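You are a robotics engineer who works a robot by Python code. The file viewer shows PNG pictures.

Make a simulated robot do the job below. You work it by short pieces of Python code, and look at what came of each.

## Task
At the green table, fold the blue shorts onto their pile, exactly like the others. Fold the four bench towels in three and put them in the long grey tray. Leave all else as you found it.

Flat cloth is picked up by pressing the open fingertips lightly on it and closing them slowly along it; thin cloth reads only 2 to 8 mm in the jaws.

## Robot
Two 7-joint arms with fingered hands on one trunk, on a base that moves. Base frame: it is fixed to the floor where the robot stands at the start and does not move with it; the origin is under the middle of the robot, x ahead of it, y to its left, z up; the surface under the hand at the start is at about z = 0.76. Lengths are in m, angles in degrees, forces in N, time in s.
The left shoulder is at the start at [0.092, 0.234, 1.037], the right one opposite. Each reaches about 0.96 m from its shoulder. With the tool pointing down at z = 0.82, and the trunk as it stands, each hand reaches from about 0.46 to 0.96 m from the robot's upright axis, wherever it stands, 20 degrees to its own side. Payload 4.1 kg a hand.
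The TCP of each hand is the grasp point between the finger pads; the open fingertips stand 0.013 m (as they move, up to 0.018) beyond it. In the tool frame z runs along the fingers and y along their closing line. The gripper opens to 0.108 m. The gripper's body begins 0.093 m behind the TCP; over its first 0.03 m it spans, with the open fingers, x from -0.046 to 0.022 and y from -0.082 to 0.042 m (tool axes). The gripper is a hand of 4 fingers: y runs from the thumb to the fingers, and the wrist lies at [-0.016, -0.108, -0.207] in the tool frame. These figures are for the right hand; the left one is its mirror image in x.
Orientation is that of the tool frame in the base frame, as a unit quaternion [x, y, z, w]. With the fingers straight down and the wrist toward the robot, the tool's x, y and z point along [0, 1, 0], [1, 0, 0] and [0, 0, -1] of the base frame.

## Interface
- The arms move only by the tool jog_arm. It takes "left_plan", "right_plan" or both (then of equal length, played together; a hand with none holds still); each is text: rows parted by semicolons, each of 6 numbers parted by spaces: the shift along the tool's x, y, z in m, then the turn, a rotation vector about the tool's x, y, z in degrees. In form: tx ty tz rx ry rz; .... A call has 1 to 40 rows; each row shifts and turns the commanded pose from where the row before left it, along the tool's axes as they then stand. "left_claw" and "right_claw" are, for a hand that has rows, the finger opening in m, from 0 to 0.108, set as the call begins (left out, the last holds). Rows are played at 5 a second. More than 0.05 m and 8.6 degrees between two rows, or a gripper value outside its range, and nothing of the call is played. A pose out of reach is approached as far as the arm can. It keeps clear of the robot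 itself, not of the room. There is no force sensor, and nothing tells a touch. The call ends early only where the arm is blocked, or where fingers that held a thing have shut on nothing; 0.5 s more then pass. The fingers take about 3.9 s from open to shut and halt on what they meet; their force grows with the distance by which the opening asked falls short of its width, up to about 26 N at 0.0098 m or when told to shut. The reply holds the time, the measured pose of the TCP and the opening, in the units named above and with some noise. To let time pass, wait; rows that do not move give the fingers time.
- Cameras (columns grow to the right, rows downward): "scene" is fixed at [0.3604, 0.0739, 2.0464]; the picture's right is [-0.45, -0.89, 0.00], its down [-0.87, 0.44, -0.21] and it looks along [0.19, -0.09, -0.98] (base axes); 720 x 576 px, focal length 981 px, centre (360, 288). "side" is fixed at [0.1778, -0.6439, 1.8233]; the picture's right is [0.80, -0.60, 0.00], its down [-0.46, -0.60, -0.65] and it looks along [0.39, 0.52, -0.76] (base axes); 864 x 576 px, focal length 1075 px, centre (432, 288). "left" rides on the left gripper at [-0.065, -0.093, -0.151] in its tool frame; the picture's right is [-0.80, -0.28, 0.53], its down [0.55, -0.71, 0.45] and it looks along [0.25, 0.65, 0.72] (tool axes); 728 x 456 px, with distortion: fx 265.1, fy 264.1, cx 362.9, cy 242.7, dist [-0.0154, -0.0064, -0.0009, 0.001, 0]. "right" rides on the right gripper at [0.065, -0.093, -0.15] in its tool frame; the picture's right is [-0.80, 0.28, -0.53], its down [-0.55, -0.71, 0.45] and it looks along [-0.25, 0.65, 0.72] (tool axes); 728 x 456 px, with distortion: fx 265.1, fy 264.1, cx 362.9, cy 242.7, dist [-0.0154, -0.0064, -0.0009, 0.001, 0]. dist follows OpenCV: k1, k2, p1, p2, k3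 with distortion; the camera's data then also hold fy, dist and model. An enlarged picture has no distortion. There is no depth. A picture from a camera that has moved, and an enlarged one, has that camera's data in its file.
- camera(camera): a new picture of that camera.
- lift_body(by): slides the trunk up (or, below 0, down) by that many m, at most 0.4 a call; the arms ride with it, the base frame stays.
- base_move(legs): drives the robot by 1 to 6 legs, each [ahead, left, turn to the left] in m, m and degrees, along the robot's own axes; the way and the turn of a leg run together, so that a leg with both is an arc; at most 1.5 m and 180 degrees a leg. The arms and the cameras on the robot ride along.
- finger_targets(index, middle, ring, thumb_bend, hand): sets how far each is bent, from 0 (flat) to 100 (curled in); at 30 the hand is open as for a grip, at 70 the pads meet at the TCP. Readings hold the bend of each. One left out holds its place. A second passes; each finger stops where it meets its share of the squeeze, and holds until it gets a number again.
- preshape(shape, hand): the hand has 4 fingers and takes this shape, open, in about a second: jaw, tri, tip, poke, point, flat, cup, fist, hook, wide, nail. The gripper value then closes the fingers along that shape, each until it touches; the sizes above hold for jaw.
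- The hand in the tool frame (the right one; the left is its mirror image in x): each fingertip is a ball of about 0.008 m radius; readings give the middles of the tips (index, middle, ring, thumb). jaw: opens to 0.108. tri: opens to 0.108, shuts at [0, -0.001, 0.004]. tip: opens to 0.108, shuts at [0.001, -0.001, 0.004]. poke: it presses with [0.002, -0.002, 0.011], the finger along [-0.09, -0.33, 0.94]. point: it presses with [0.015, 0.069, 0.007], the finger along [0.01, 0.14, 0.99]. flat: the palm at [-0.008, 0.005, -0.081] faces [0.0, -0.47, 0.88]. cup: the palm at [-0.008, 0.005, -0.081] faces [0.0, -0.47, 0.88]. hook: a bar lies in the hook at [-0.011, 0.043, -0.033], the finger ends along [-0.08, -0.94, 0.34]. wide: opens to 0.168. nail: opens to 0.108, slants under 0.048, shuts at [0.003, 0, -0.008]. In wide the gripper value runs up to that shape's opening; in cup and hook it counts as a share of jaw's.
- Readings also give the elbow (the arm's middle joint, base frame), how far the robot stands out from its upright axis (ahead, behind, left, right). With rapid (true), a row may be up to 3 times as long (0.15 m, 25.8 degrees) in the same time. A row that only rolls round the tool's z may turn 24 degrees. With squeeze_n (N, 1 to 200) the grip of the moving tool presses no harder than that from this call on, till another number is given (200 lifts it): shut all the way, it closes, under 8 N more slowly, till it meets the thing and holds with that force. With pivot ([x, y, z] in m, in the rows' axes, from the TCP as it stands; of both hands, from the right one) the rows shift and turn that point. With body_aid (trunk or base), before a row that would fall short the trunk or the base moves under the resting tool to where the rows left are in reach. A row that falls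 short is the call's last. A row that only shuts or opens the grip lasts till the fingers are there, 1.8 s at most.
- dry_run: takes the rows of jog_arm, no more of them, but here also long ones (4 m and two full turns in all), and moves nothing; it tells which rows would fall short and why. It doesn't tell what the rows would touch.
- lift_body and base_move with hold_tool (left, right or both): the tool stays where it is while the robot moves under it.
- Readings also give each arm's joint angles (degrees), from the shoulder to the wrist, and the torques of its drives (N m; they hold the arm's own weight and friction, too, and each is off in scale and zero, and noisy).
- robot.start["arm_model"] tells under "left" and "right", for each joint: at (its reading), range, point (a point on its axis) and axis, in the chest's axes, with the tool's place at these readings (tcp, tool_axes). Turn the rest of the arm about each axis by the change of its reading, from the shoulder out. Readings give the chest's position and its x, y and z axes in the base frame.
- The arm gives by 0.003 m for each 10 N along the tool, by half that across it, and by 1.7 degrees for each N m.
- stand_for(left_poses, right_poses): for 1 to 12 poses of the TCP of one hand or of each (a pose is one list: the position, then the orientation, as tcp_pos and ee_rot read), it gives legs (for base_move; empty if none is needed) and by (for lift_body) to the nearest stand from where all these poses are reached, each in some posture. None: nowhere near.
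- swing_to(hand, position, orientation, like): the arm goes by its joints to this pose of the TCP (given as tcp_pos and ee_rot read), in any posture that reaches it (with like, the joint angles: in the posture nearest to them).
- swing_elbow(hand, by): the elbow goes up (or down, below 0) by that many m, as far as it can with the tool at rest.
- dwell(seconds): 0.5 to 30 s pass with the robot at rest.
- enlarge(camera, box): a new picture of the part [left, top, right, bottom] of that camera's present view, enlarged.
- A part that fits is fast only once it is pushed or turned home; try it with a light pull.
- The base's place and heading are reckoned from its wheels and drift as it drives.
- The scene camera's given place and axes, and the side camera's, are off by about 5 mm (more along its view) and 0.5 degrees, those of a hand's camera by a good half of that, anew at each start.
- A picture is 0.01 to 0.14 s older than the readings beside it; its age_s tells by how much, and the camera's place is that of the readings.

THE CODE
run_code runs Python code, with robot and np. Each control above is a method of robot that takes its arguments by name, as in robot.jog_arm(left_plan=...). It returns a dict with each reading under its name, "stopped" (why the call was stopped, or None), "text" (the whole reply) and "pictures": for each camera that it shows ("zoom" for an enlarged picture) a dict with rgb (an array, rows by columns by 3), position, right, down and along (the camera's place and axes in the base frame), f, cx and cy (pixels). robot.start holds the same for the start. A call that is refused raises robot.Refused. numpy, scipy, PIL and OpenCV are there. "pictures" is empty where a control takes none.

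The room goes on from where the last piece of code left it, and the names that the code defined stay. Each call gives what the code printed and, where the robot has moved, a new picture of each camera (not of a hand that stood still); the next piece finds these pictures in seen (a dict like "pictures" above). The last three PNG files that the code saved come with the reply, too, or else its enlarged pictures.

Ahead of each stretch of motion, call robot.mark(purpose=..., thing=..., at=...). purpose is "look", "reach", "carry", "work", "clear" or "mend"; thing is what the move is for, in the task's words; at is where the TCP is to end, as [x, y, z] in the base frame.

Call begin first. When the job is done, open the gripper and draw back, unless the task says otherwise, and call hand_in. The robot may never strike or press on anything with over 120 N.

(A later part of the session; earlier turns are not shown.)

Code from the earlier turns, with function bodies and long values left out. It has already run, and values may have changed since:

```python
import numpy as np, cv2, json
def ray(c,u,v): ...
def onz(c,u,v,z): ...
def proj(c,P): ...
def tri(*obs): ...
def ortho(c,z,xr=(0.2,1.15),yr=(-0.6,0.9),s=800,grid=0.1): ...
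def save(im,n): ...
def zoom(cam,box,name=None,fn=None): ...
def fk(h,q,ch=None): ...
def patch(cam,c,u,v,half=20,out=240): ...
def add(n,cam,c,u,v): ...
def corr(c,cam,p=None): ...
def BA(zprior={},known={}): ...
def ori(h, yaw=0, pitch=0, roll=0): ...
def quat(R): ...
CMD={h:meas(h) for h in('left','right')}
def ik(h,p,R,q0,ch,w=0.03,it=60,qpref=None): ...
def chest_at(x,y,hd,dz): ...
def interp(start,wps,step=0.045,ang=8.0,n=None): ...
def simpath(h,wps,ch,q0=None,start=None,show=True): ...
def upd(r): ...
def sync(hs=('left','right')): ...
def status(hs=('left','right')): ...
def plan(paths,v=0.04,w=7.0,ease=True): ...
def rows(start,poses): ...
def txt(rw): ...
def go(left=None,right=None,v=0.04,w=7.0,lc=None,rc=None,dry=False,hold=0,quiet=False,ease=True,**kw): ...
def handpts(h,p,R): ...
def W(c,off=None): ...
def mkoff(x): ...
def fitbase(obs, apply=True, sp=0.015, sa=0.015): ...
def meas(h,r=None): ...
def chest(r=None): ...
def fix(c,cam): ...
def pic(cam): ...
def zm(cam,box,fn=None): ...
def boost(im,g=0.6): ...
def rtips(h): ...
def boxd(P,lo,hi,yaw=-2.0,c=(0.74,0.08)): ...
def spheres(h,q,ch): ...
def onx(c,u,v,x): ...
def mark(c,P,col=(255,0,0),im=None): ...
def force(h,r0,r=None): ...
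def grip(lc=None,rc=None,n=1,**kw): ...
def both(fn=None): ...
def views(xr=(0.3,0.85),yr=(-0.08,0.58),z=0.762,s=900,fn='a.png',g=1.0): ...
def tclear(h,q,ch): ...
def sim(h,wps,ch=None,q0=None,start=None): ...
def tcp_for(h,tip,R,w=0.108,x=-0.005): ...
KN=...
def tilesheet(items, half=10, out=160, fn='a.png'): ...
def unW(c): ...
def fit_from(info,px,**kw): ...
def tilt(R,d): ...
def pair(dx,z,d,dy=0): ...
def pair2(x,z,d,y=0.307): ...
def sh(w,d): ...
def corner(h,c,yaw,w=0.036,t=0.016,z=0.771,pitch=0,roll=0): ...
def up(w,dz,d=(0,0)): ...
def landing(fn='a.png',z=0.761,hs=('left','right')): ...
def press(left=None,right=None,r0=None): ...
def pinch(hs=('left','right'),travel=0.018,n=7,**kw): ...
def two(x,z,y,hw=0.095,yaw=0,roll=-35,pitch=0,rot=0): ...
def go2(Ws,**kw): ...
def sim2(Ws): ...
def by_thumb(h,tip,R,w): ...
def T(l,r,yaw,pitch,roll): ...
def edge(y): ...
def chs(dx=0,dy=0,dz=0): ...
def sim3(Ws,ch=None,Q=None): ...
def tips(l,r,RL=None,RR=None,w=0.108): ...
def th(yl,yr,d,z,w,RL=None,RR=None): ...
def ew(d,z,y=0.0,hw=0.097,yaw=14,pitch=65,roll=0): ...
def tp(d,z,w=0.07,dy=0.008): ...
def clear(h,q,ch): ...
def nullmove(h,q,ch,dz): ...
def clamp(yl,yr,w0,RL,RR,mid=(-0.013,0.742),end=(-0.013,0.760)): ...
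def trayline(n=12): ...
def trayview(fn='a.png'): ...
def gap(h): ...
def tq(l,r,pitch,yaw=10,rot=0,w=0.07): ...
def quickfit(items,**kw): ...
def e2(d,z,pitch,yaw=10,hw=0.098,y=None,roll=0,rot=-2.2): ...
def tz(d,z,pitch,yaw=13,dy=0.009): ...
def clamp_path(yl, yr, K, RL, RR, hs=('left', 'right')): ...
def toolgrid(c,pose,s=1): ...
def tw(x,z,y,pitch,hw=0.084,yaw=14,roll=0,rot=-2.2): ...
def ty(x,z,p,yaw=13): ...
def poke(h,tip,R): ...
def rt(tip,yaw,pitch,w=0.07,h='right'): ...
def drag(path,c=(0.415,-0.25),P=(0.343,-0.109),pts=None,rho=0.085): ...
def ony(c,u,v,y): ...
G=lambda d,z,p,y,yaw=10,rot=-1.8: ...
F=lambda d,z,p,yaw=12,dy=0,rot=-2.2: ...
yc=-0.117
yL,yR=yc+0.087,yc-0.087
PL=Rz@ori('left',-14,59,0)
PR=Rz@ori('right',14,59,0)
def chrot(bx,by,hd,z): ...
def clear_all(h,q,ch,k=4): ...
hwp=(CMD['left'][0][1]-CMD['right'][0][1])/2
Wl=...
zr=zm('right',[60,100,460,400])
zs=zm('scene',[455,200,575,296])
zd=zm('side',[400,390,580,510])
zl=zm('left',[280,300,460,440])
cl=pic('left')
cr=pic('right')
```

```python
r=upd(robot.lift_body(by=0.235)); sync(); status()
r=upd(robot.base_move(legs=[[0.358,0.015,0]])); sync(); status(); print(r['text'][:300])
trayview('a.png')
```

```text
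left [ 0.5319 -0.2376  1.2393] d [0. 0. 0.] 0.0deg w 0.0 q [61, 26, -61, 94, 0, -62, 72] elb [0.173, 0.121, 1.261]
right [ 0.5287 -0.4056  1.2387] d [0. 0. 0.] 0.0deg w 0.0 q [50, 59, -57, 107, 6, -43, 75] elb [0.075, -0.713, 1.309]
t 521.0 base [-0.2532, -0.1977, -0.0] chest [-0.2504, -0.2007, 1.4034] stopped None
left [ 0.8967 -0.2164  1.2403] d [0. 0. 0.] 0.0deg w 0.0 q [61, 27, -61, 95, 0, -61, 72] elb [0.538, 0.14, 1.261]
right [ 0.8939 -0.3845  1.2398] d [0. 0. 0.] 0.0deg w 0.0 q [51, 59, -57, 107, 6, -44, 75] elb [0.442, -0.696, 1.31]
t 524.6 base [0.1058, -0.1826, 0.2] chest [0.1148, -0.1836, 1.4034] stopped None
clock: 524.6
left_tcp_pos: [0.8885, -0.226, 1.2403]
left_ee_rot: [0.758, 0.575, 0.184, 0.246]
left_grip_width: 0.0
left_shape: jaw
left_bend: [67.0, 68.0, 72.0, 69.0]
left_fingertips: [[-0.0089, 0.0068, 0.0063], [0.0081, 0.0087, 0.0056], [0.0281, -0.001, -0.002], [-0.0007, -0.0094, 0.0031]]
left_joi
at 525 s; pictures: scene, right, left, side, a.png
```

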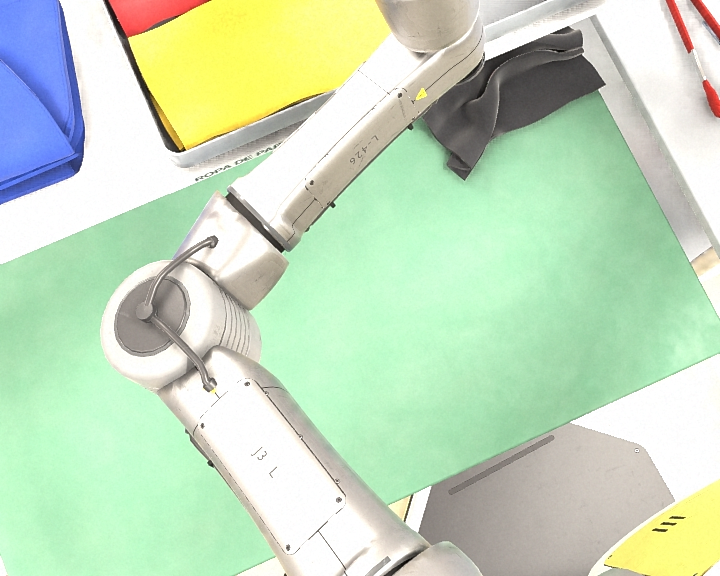

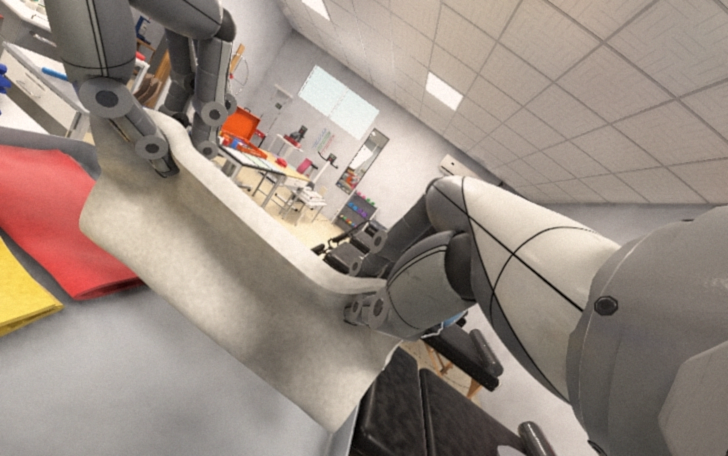

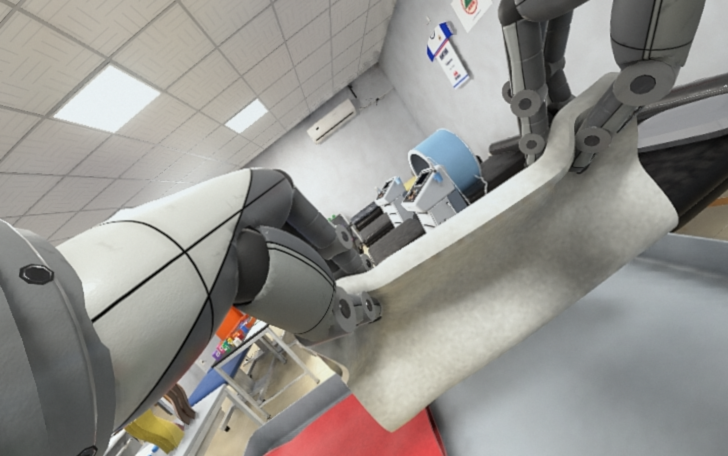

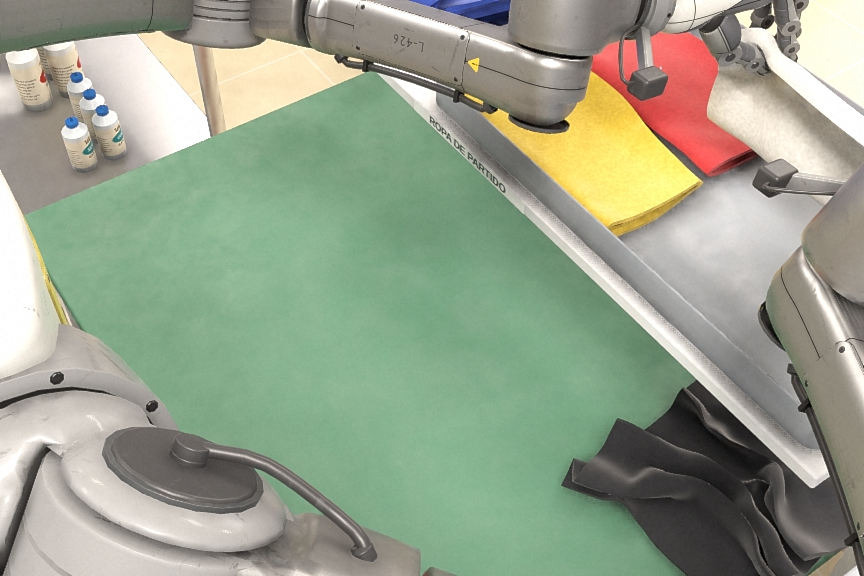

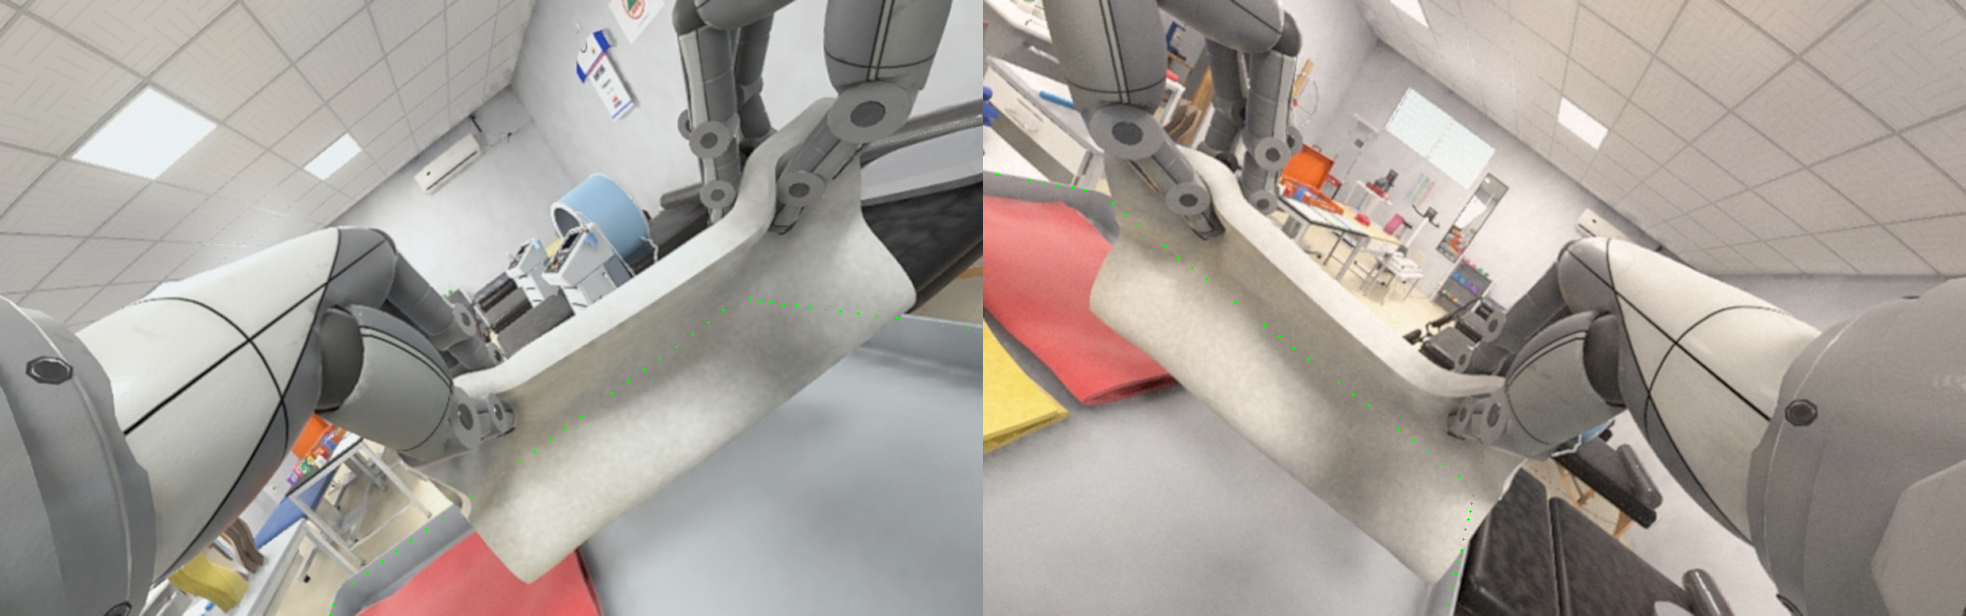

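```python
cl=pic('left');cr=pic('right');sd=pic('side')
print('yellow corner',tri((sd,703,183),(cr,63,308)),'red corner',tri((sd,710,176),(cr,76,300)))
print('packet',tri((cl,392,432),(cr,80,225)),tri((cl,679,222),(cr,332,432)))
print('red edge',onz(cl,428,408,1.06).round(3),onz(cl,445,455,1.06).round(3),onz(cr,145,287,1.06).round(3),onz(cr,76,300,1.06).round(3))
print('right rim',onz(cl,727,242,1.097).round(3),onz(cl,675,235,1.097).round(3),onz(cr,352,455,1.097).round(3),onz(cr,358,405,1.097).round(3))
print('right floor',onz(cl,727,281,1.055).round(3),onz(cl,640,256,1.055).round(3))
z=zm('right',[0,250,160,350]); save(z['rgb'],'a.png'); z2=zm('side',[650,130,790,223]); save(z2['rgb'],'b.png')
```

```text
yellow corner (array([ 0.9214, -0.1616,  1.0274]), [0.0003, 0.0003]) red corner (array([ 0.9357, -0.1581,  1.0277]), [0.0002, 0.0002])
packet (array([ 0.8959, -0.169 ,  1.1403]), [0.0017, 0.0017]) (array([ 0.8782, -0.4296,  1.1445]), [0.0007, 0.0007])
red edge [ 0.972 -0.186  1.06 ] [ 0.918 -0.181  1.06 ] [ 0.973 -0.194  1.06 ] [ 0.91  -0.181  1.06 ]
right rim [ 0.878 -0.466  1.097] [ 0.915 -0.467  1.097] [ 0.919 -0.476  1.097] [ 0.979 -0.474  1.097]
right floor [ 0.885 -0.463  1.055] [ 0.961 -0.473  1.055]
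at 525 s; pictures: a.png, b.png
```

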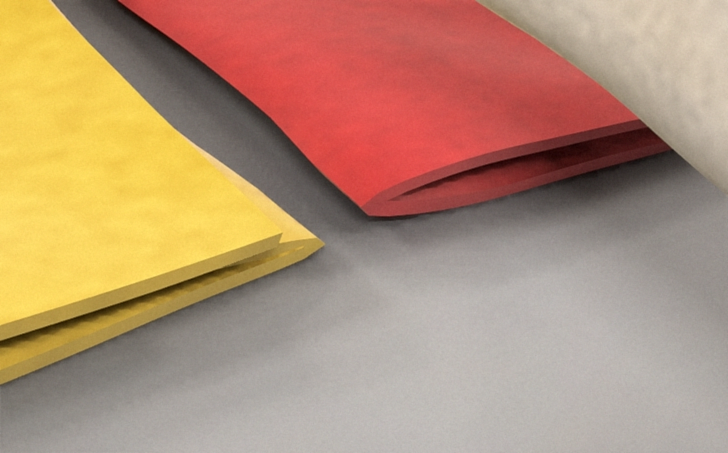

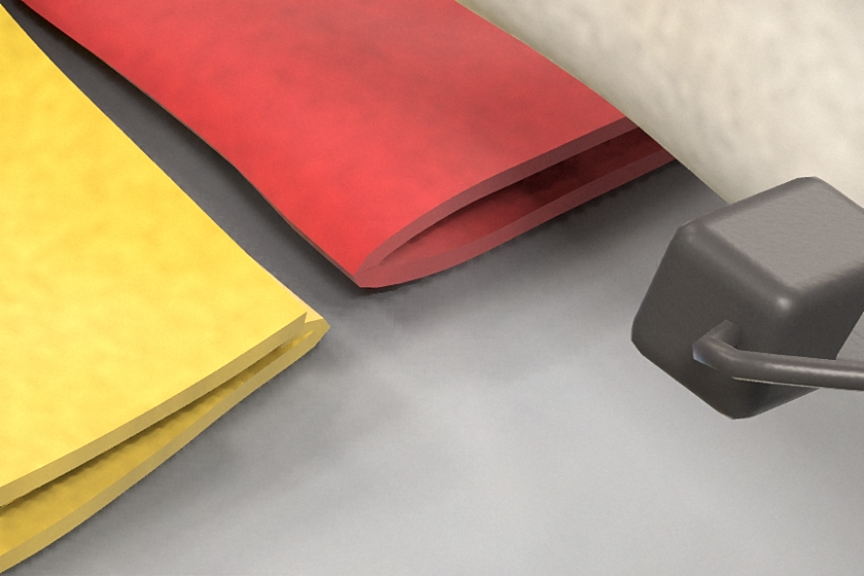

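```python
for a,b in (((325,243),(329,326)),((365,213),(360,284))):
    print(onz(z,*a,1.062).round(4),onz(z2,*b,1.062).round(4))
z=zm('right',[65,255,165,318]); save(boost(z['rgb'],0.55),'a.png'); z2=zm('side',[700,135,780,188]); save(boost(z2['rgb'],0.55),'b.png')
# drift from the left fingertips seen by the side camera
im=mark(sd,rtips('left')); save(cv2.resize(im[0:120,660:840],None,fx=5,fy=5,interpolation=cv2.INTER_CUBIC),'c.png')
```

```text
[ 0.8979 -0.1851  1.062 ] [ 0.89   -0.1821  1.062 ]
[ 0.9082 -0.1807  1.062 ] [ 0.9016 -0.1782  1.062 ]
at 525 s; pictures: a.png, b.png, c.png
```

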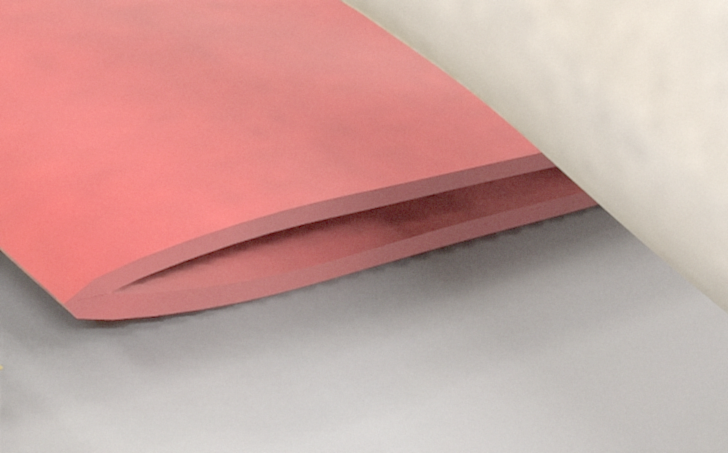

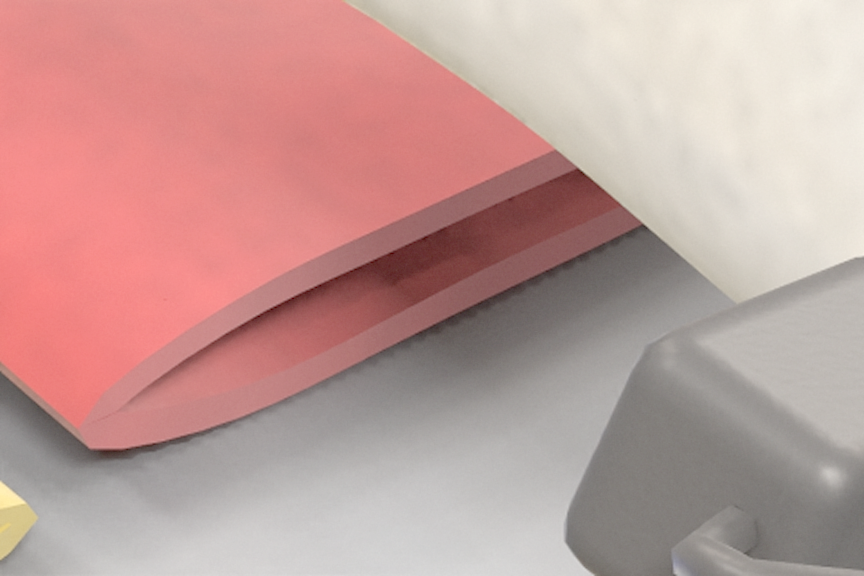

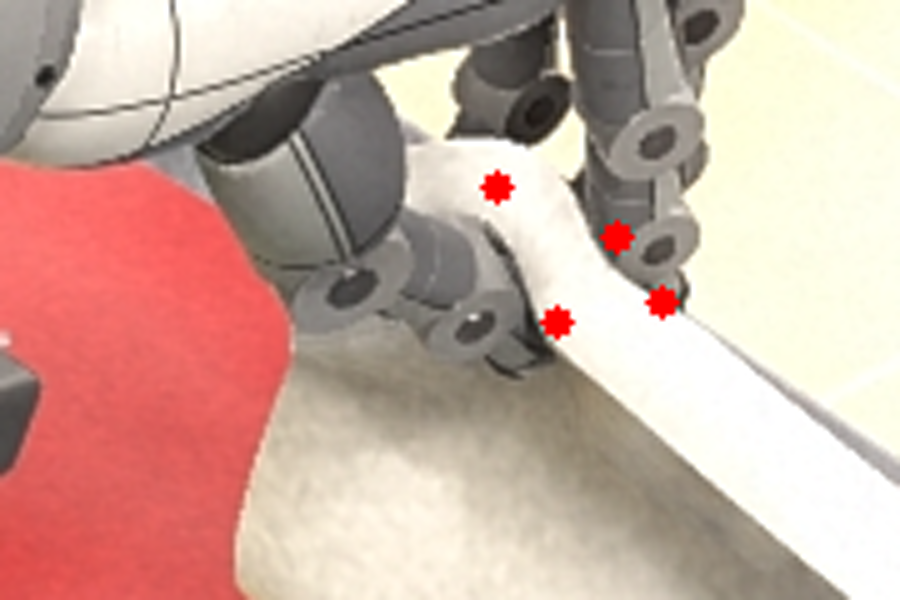

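```python
T=lambda x,z,p,y=-0.332,rot=-1.2: tw(x,z,y,p,hwp,rot=rot)
Wt=[T(0.98,1.232,33,-0.325),T(1.040,1.185,30,-0.334)]
sim3(Wt); go2(Wt,dry=True)
go2(Wt,v=[0.022,0.016],w=6)
trayview('a.png')
z=zm('right',[0,170,240,400]); save(boost(z['rgb'],0.7),'b.png')
z2=zm('side',[680,80,864,203]); save(boost(z2['rgb'],0.7),'c.png')
```

```text
l [ 0.982 -0.24   1.232] e0.000 [ 69  19 -62  70   7 -48  69] elb [0.57 0.08 1.29] wr [ 0.79 -0.17  1.35] shelf (0.122, 2) table (0.433, 4)
l [ 1.042 -0.249  1.185] e0.000 [ 74   8 -65  41  14 -32  65] elb [0.57 0.   1.31] wr [ 0.86 -0.18  1.31] shelf (0.085, 16) table (0.427, 2)
r [ 0.978 -0.41   1.232] e0.000 [ 59  54 -62  87  17 -33  68] elb [ 0.5  -0.65  1.33] wr [ 0.78 -0.47  1.35] shelf (0.089, 16) table (0.456, 2)
r [ 1.038 -0.419  1.185] e0.000 [ 64  46 -68  67  25 -23  61] elb [ 0.53 -0.6   1.32] wr [ 0.85 -0.48  1.31] shelf (0.045, 16) table (0.429, 2)
6 rows every row is in reach
left fingertips at the last pose, as now bent (base frame): [[1.039, -0.269, 1.183], [1.046, -0.253, 1.184], [1.039, -0.231, 1.185], [1.026, -0.257, 1.177]]
right fingertips at the last pose, as now bent (base frame): [[1.033, -0.416, 1.183], [1.038, -0.437, 1.184], [1.032, -0.454, 1.186], [1.019, -0.429, 1.175]]
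left [ 1.0429 -0.2509  1.1855] d [ 1.1 -1.5  0.5] 0.4deg w 0.0 q [74, 9, -64, 43, 13, -33, 64] elb [0.562, 0.002, 1.305]
right [ 1.0387 -0.4182  1.186 ] d [0.4 0.5 1. ] 0.4deg w 0.0 q [63, 46, -67, 68, 24, -24, 61] elb [0.516, -0.613, 1.323]
t 527.2 base [0.1058, -0.1826, 0.2] chest [0.1162, -0.1841, 1.4027] stopped None
at 527 s; pictures: scene, right, left, side, a.png, b.png, c.png
```

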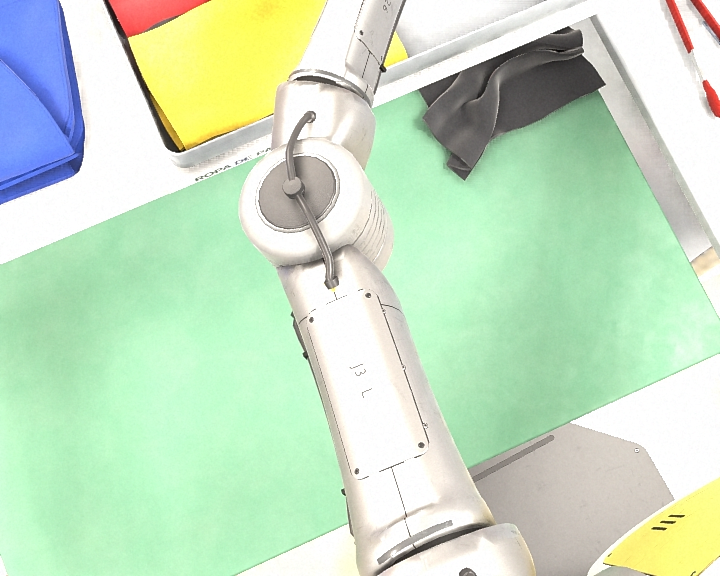

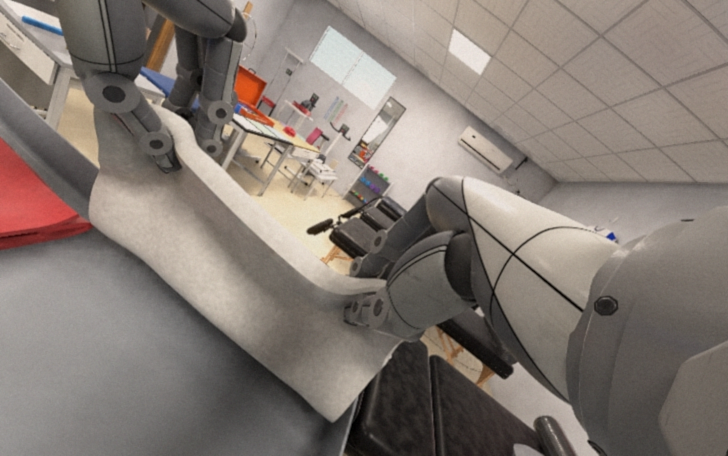

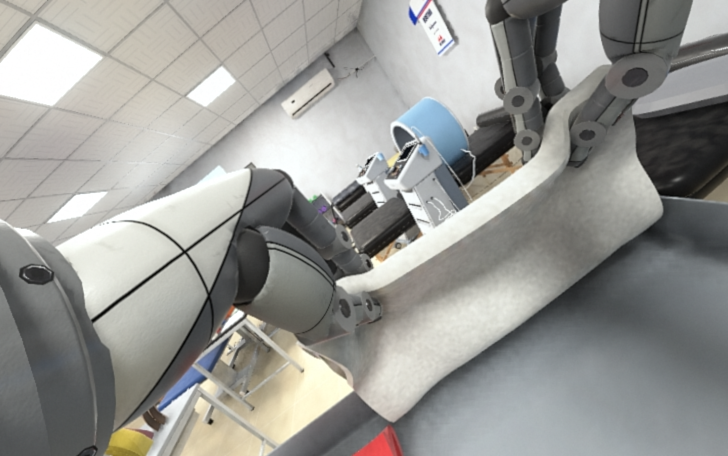

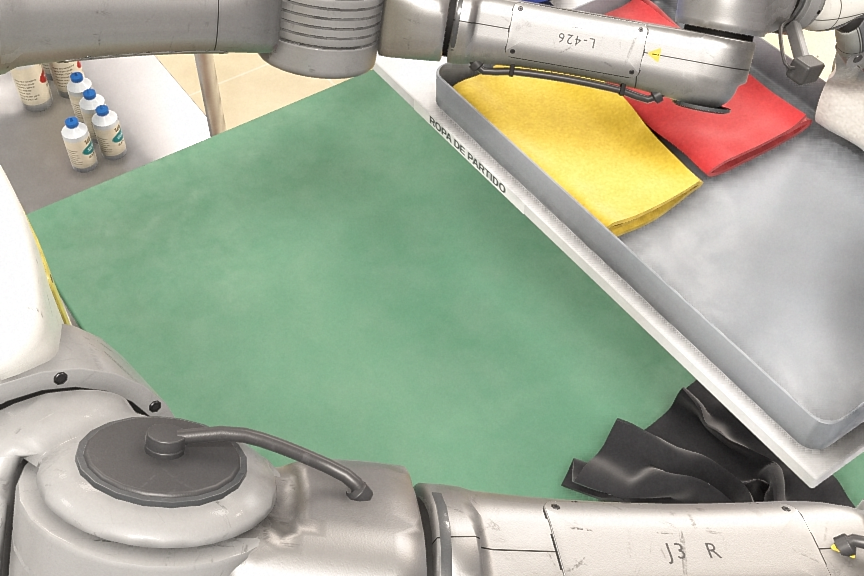

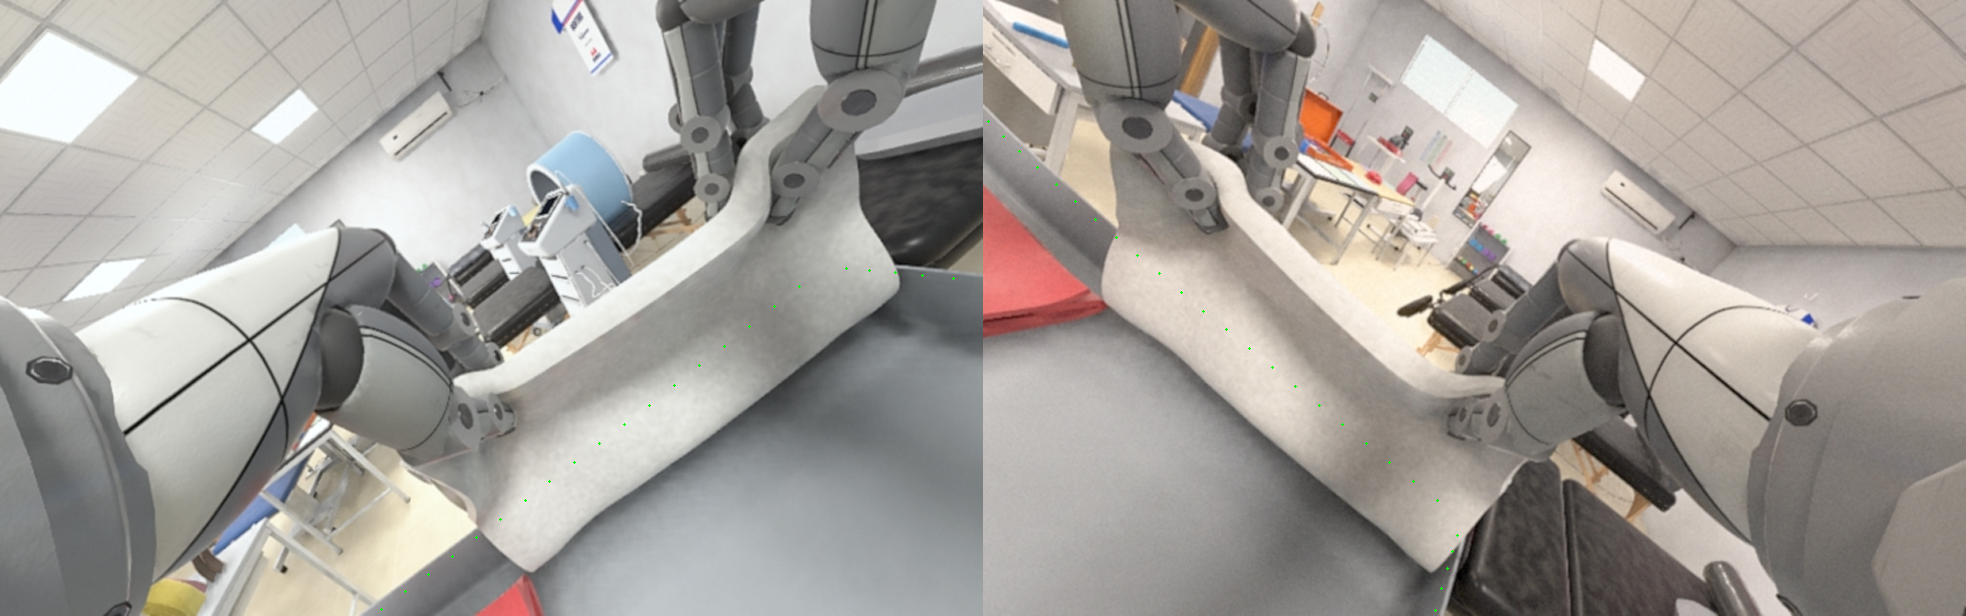

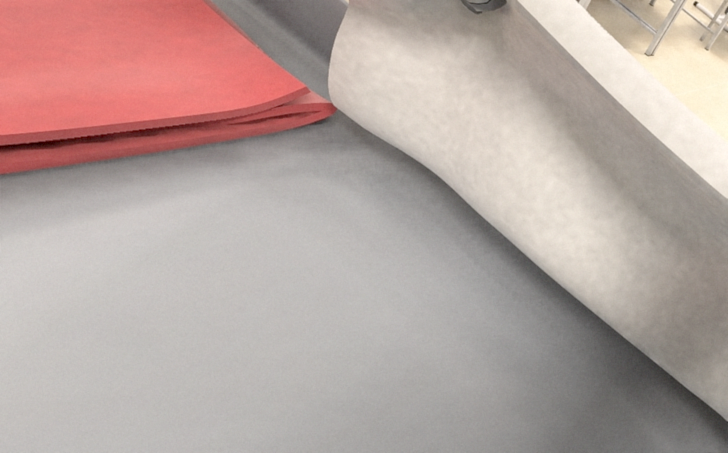

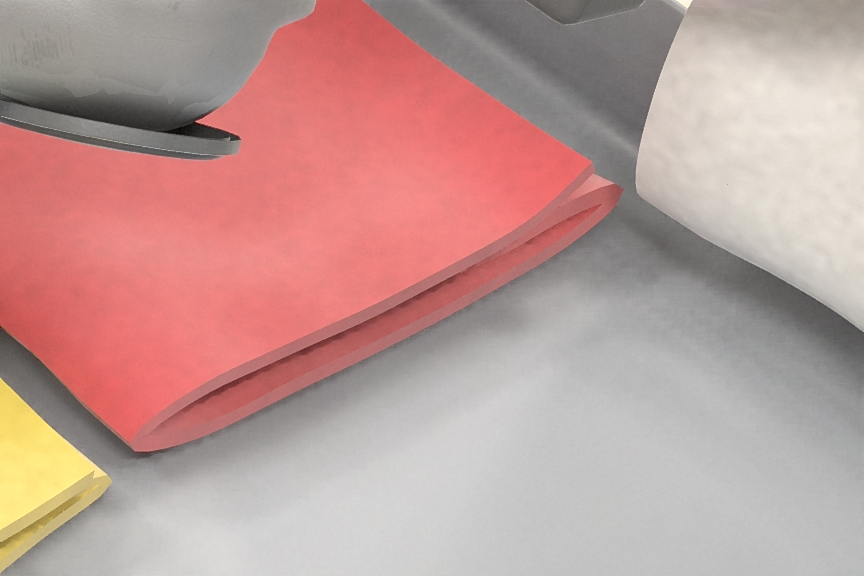

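```python
cl=pic('left');cr=pic('right')
print('packet',tri((cl,392,422),(cr,89,217)),tri((cl,663,212),(cr,333,421)))
print('red far corner',tri((cl,392,427),(cr,91,226)),onz(cl,392,427,1.06).round(3),onz(cr,91,226,1.06).round(3))
print('far rim',onz(cl,355,391,1.099).round(3),onz(cl,268,455,1.099).round(3),onz(cr,98,168,1.099).round(3),onz(cr,0,78,1.099).round(3))
print('right rim',onz(cl,665,197,1.099).round(3),onz(cl,727,203,1.099).round(3),onz(cr,345,455,1.099).round(3),onz(cr,357,402,1.099).round(3))
```

```text
packet (array([ 1.0414, -0.2019,  1.0852]), [0.0012, 0.0012]) (array([ 1.0255, -0.4644,  1.0899]), [0.0006, 0.0006])
red far corner (array([ 1.0553, -0.1924,  1.0645]), [0.0007, 0.0007]) [ 1.058 -0.191  1.06 ] [ 1.06  -0.188  1.06 ]
far rim [ 1.078 -0.183  1.099] [ 1.083 -0.079  1.099] [ 1.082 -0.152  1.099] [1.089 0.005 1.099]
right rim [ 1.025 -0.47   1.099] [ 0.99  -0.469  1.099] [ 1.002 -0.477  1.099] [ 1.048 -0.477  1.099]
at 527 s; pictures: none, as the robot has not moved
```

```python
Wt=[T(1.051,1.160,29,-0.335,-0.8),T(1.038,1.144,27,-0.334,-0.8),T(1.000,1.114,23,-0.332,-0.9),T(0.969,1.090,20,-0.330,-1.0)]
sim3(Wt); r=go2(Wt,dry=True)
assert 'every row is in reach' in r['text']
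go2(Wt,v=[0.009,0.009,0.012,0.009],w=5)
trayview('a.png')
```

```text
l [ 1.052 -0.25   1.16 ] e0.000 [ 75   3 -65  30  16 -26  63] elb [ 0.57 -0.03  1.31] wr [ 0.87 -0.18  1.29] shelf (0.061, 16) table (0.407, 2)
l [ 1.039 -0.249  1.144] e0.000 [ 73   5 -65  35  16 -30  62] elb [ 0.57 -0.01  1.29] wr [ 0.86 -0.18  1.28] shelf (0.047, 15) table (0.4, 2)
l [ 1.001 -0.247  1.114] e0.000 [ 68   9 -65  49  15 -39  63] elb [0.56 0.02 1.27] wr [ 0.83 -0.19  1.26] shelf (0.021, 16) table (0.385, 2)
l [ 0.97  -0.245  1.09 ] e0.000 [ 65  12 -65  57  15 -45  63] elb [0.56 0.04 1.25] wr [ 0.81 -0.19  1.25] shelf (0.0, 15) table (0.372, 2)
r [ 1.05 -0.42  1.16] e0.000 [ 64  43 -69  61  28 -20  59] elb [ 0.54 -0.59  1.32] wr [ 0.86 -0.48  1.29] shelf (0.021, 16) table (0.41, 2)
r [ 1.037 -0.419  1.144] e0.000 [ 63  44 -70  64  28 -22  59] elb [ 0.54 -0.59  1.31] wr [ 0.86 -0.48  1.28] shelf (0.007, 16) table (0.402, 2)
r [ 0.999 -0.417  1.114] e0.000 [ 60  47 -70  72  26 -27  61] elb [ 0.52 -0.62  1.3 ] wr [ 0.83 -0.47  1.26] shelf (0.0, 16) table (0.386, 2)
r [ 0.968 -0.415  1.09 ] e0.000 [ 58  49 -70  78  25 -30  63] elb [ 0.51 -0.63  1.3 ] wr [ 0.8  -0.47  1.25] shelf (0.0, 15) table (0.372, 2)
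5 rows every row is in reach
left fingertips at the last pose, as now bent (base frame): [[0.968, -0.265, 1.087], [0.973, -0.245, 1.088], [0.967, -0.226, 1.091], [0.954, -0.253, 1.084]]
right fingertips at the last pose, as now bent (base frame): [[0.962, -0.412, 1.087], [0.968, -0.433, 1.088], [0.962, -0.449, 1.092], [0.947, -0.425, 1.082]]
left [ 0.9708 -0.2469  1.0901] d [ 0.3 -1.6  0.1] 0.5deg w 0.0 q [65, 12, -65, 58, 14, -44, 64] elb [0.545, 0.039, 1.254]
right [ 0.9674 -0.4134  1.0908] d [-0.1  1.3  0.8] 0.2deg w 0.0 q [57, 49, -70, 79, 24, -31, 64] elb [0.49, -0.638, 1.299]
t 531.0 base [0.1058, -0.1826, 0.2] chest [0.1156, -0.1838, 1.4038] stopped None
at 531 s; pictures: scene, right, left, side, a.png
```

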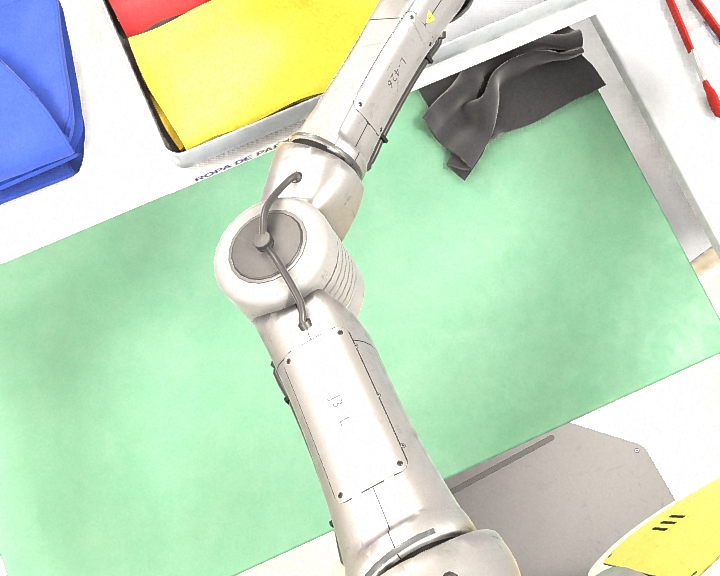

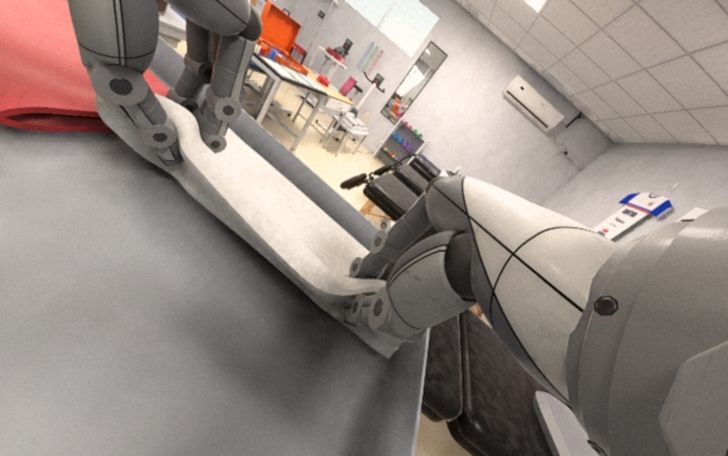

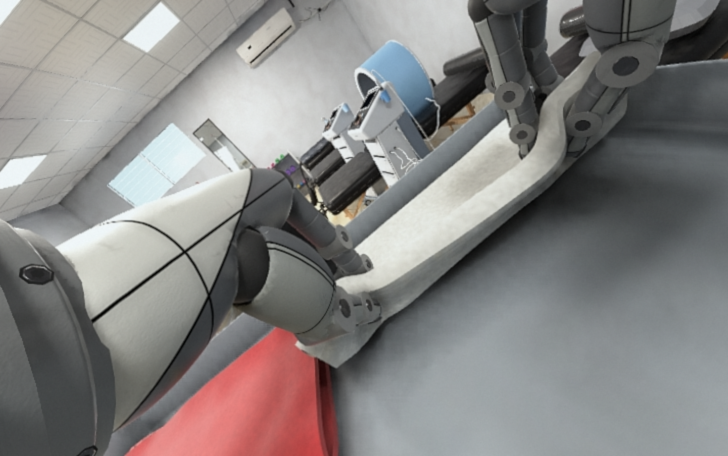

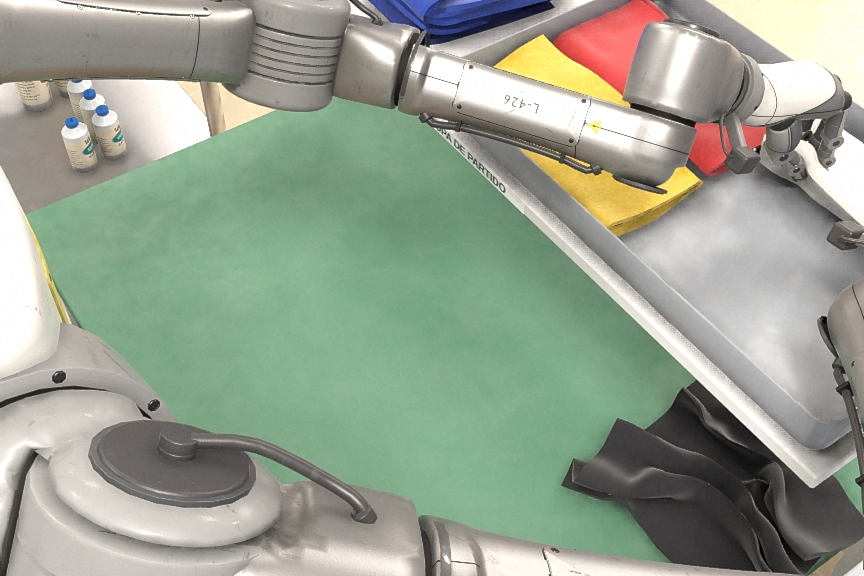

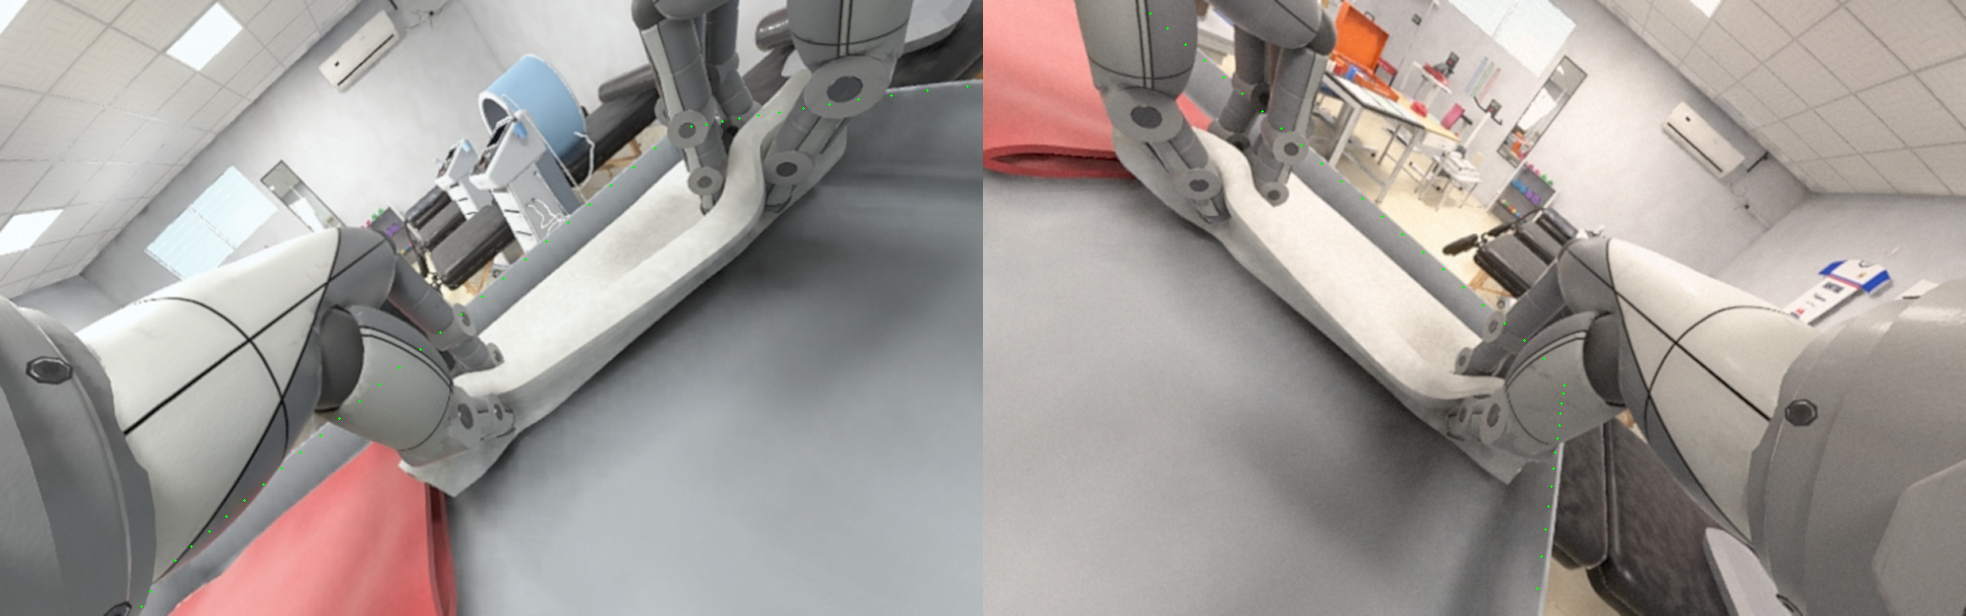

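```python
robot.mark(purpose='clear',thing='white towel in the tray',at=[0.86,-0.24,1.19])
go2([T(0.961,1.093,20,-0.330,-1.0)],v=0.0014,lc=0.04,rc=0.04,quiet=True)
go2([T(0.942,1.097,20,-0.329,-1.0),T(0.920,1.108,21,-0.327,-1.0),T(0.895,1.15,22,-0.325,-1.0),T(0.865,1.195,22,-0.323,-1.0)],v=[0.007,0.009,0.016,0.02],w=5)
z2=zm('side',[680,100,864,300]); save(boost(z2['rgb'],1.0),'c.png')
```

```text
left [ 0.8652 -0.2367  1.195 ] d [-1.3  1.7  0. ] 0.2deg w 0.0414 q [63, 23, -62, 95, 14, -70, 68] elb [0.544, 0.116, 1.263]
right [ 0.8629 -0.4054  1.1947] d [-0.6  2.3 -0.3] 0.3deg w 0.041 q [56, 64, -66, 110, 22, -47, 71] elb [0.4389, -0.71, 1.351]
t 537.5 base [0.1058, -0.1826, 0.2] chest [0.1144, -0.184, 1.4025] stopped None
at 537 s; pictures: scene, right, left, side, c.png
```

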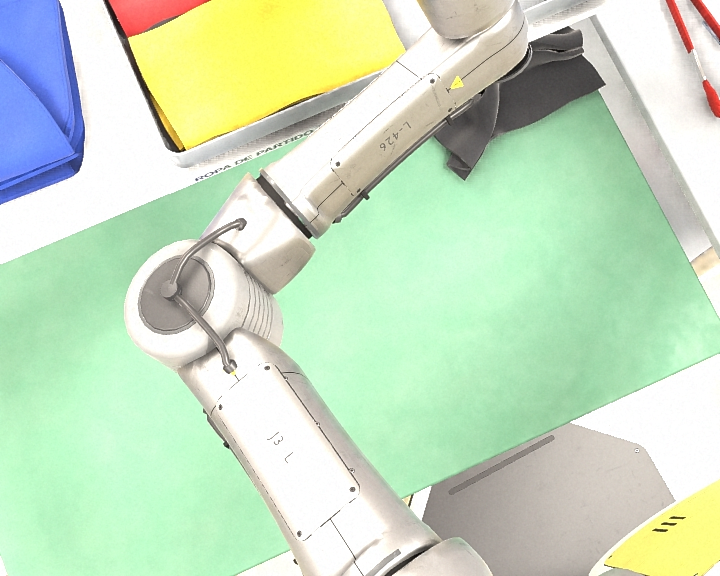

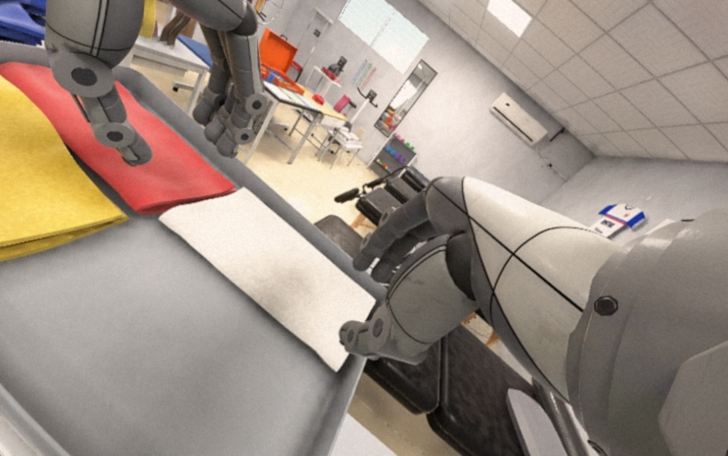

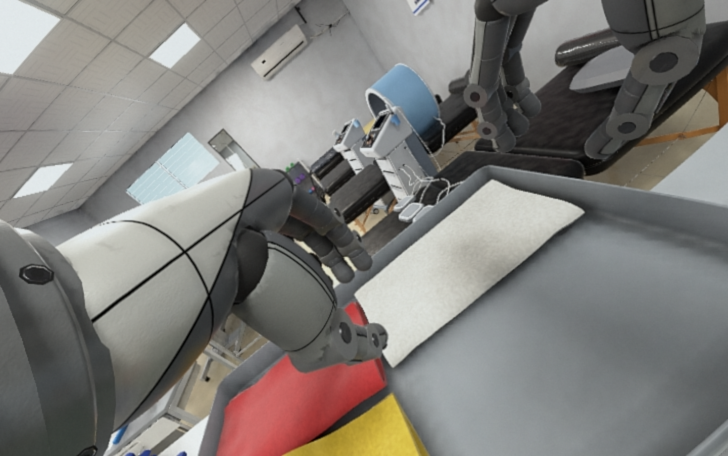

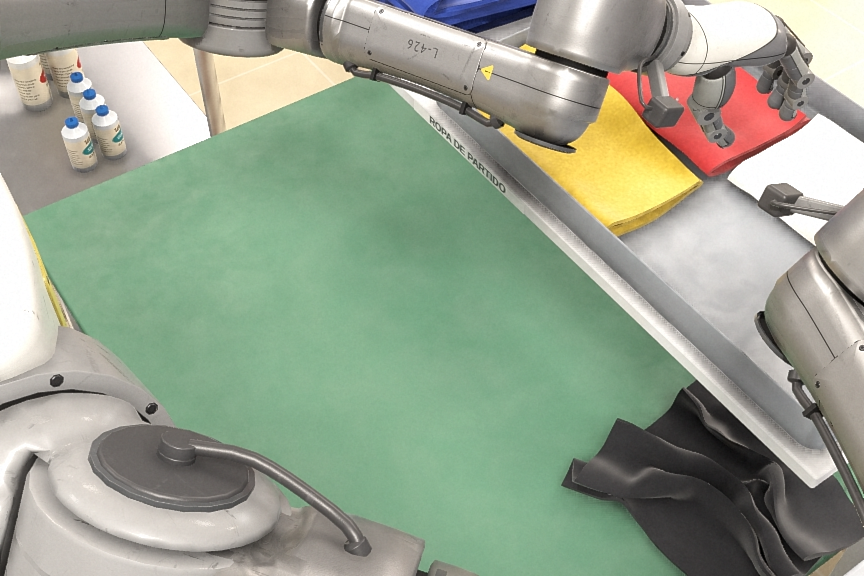

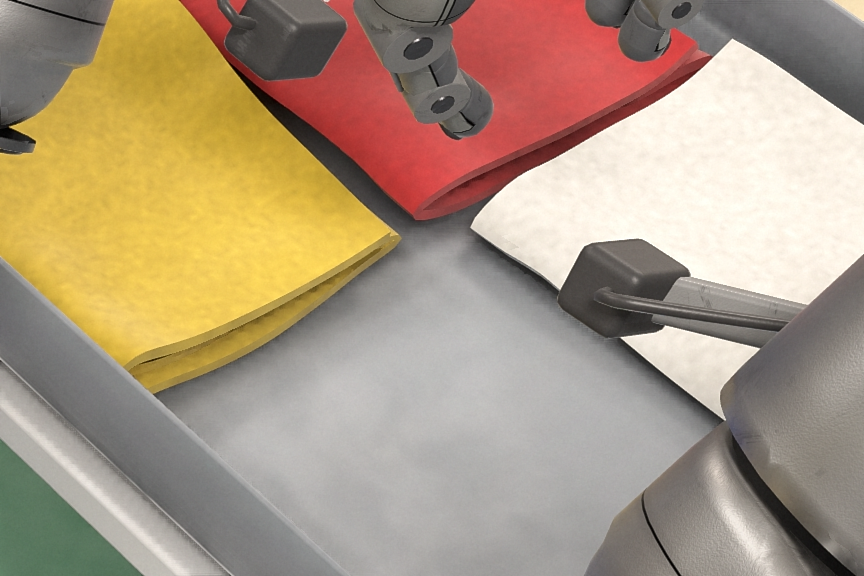

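```python
cl=pic('left');cr=pic('right')
print('white near',tri((cl,392,367),(cr,160,218)),tri((cl,585,212),(cr,336,371)),'far',tri((cl,354,294),(cr,244,186)),onz(cl,492,180,1.072).round(3))
zg=zm('side',[550,400,730,520]); save(boost(zg['rgb'],0.5),'a.png')
zs=zm('scene',[410,10,620,190]); save(boost(zs['rgb'],0.7),'b.png'); print(KN)
```

```text
white near (array([ 0.9253, -0.1932,  1.0581]), [0.0006, 0.0006]) (array([ 0.9078, -0.4545,  1.0669]), [0.0008, 0.0008]) far (array([ 1.0529, -0.1973,  1.0828]), [0.0007, 0.0007]) [ 1.059 -0.471  1.072]
{'hemin': [0.6525, 0.0189, 0.757], 'yL': [0.6987, 0.0113, 0.7687], 'yR': [0.6937, -0.2286, 0.7612], 'redL': [0.3441, -0.0094, 0.7594], 'redR': [0.3768, -0.2723, 0.7576], 'ph1': [0.989, 0.1451, 1.0706], 'ph2': [1.0025, 0.1631, 1.0734], 'pwl': [1.081, 0.447, 1.08], 'pfr': [0.8077, 0.1797, 1.0756], 'pfl': [0.8191, 0.4527, 1.081], 'pfrl': [0.7961, 0.1925, 1.0587], 'wl': array([ 0.44806291, -0.24681179,  0.761     ]), 'gn': array([ 0.6815, -0.246 ,  0.7582]), 'gr': array([ 0.71959895, -0.49126495,  0.755     ])}
at 537 s; pictures: a.png, b.png
```

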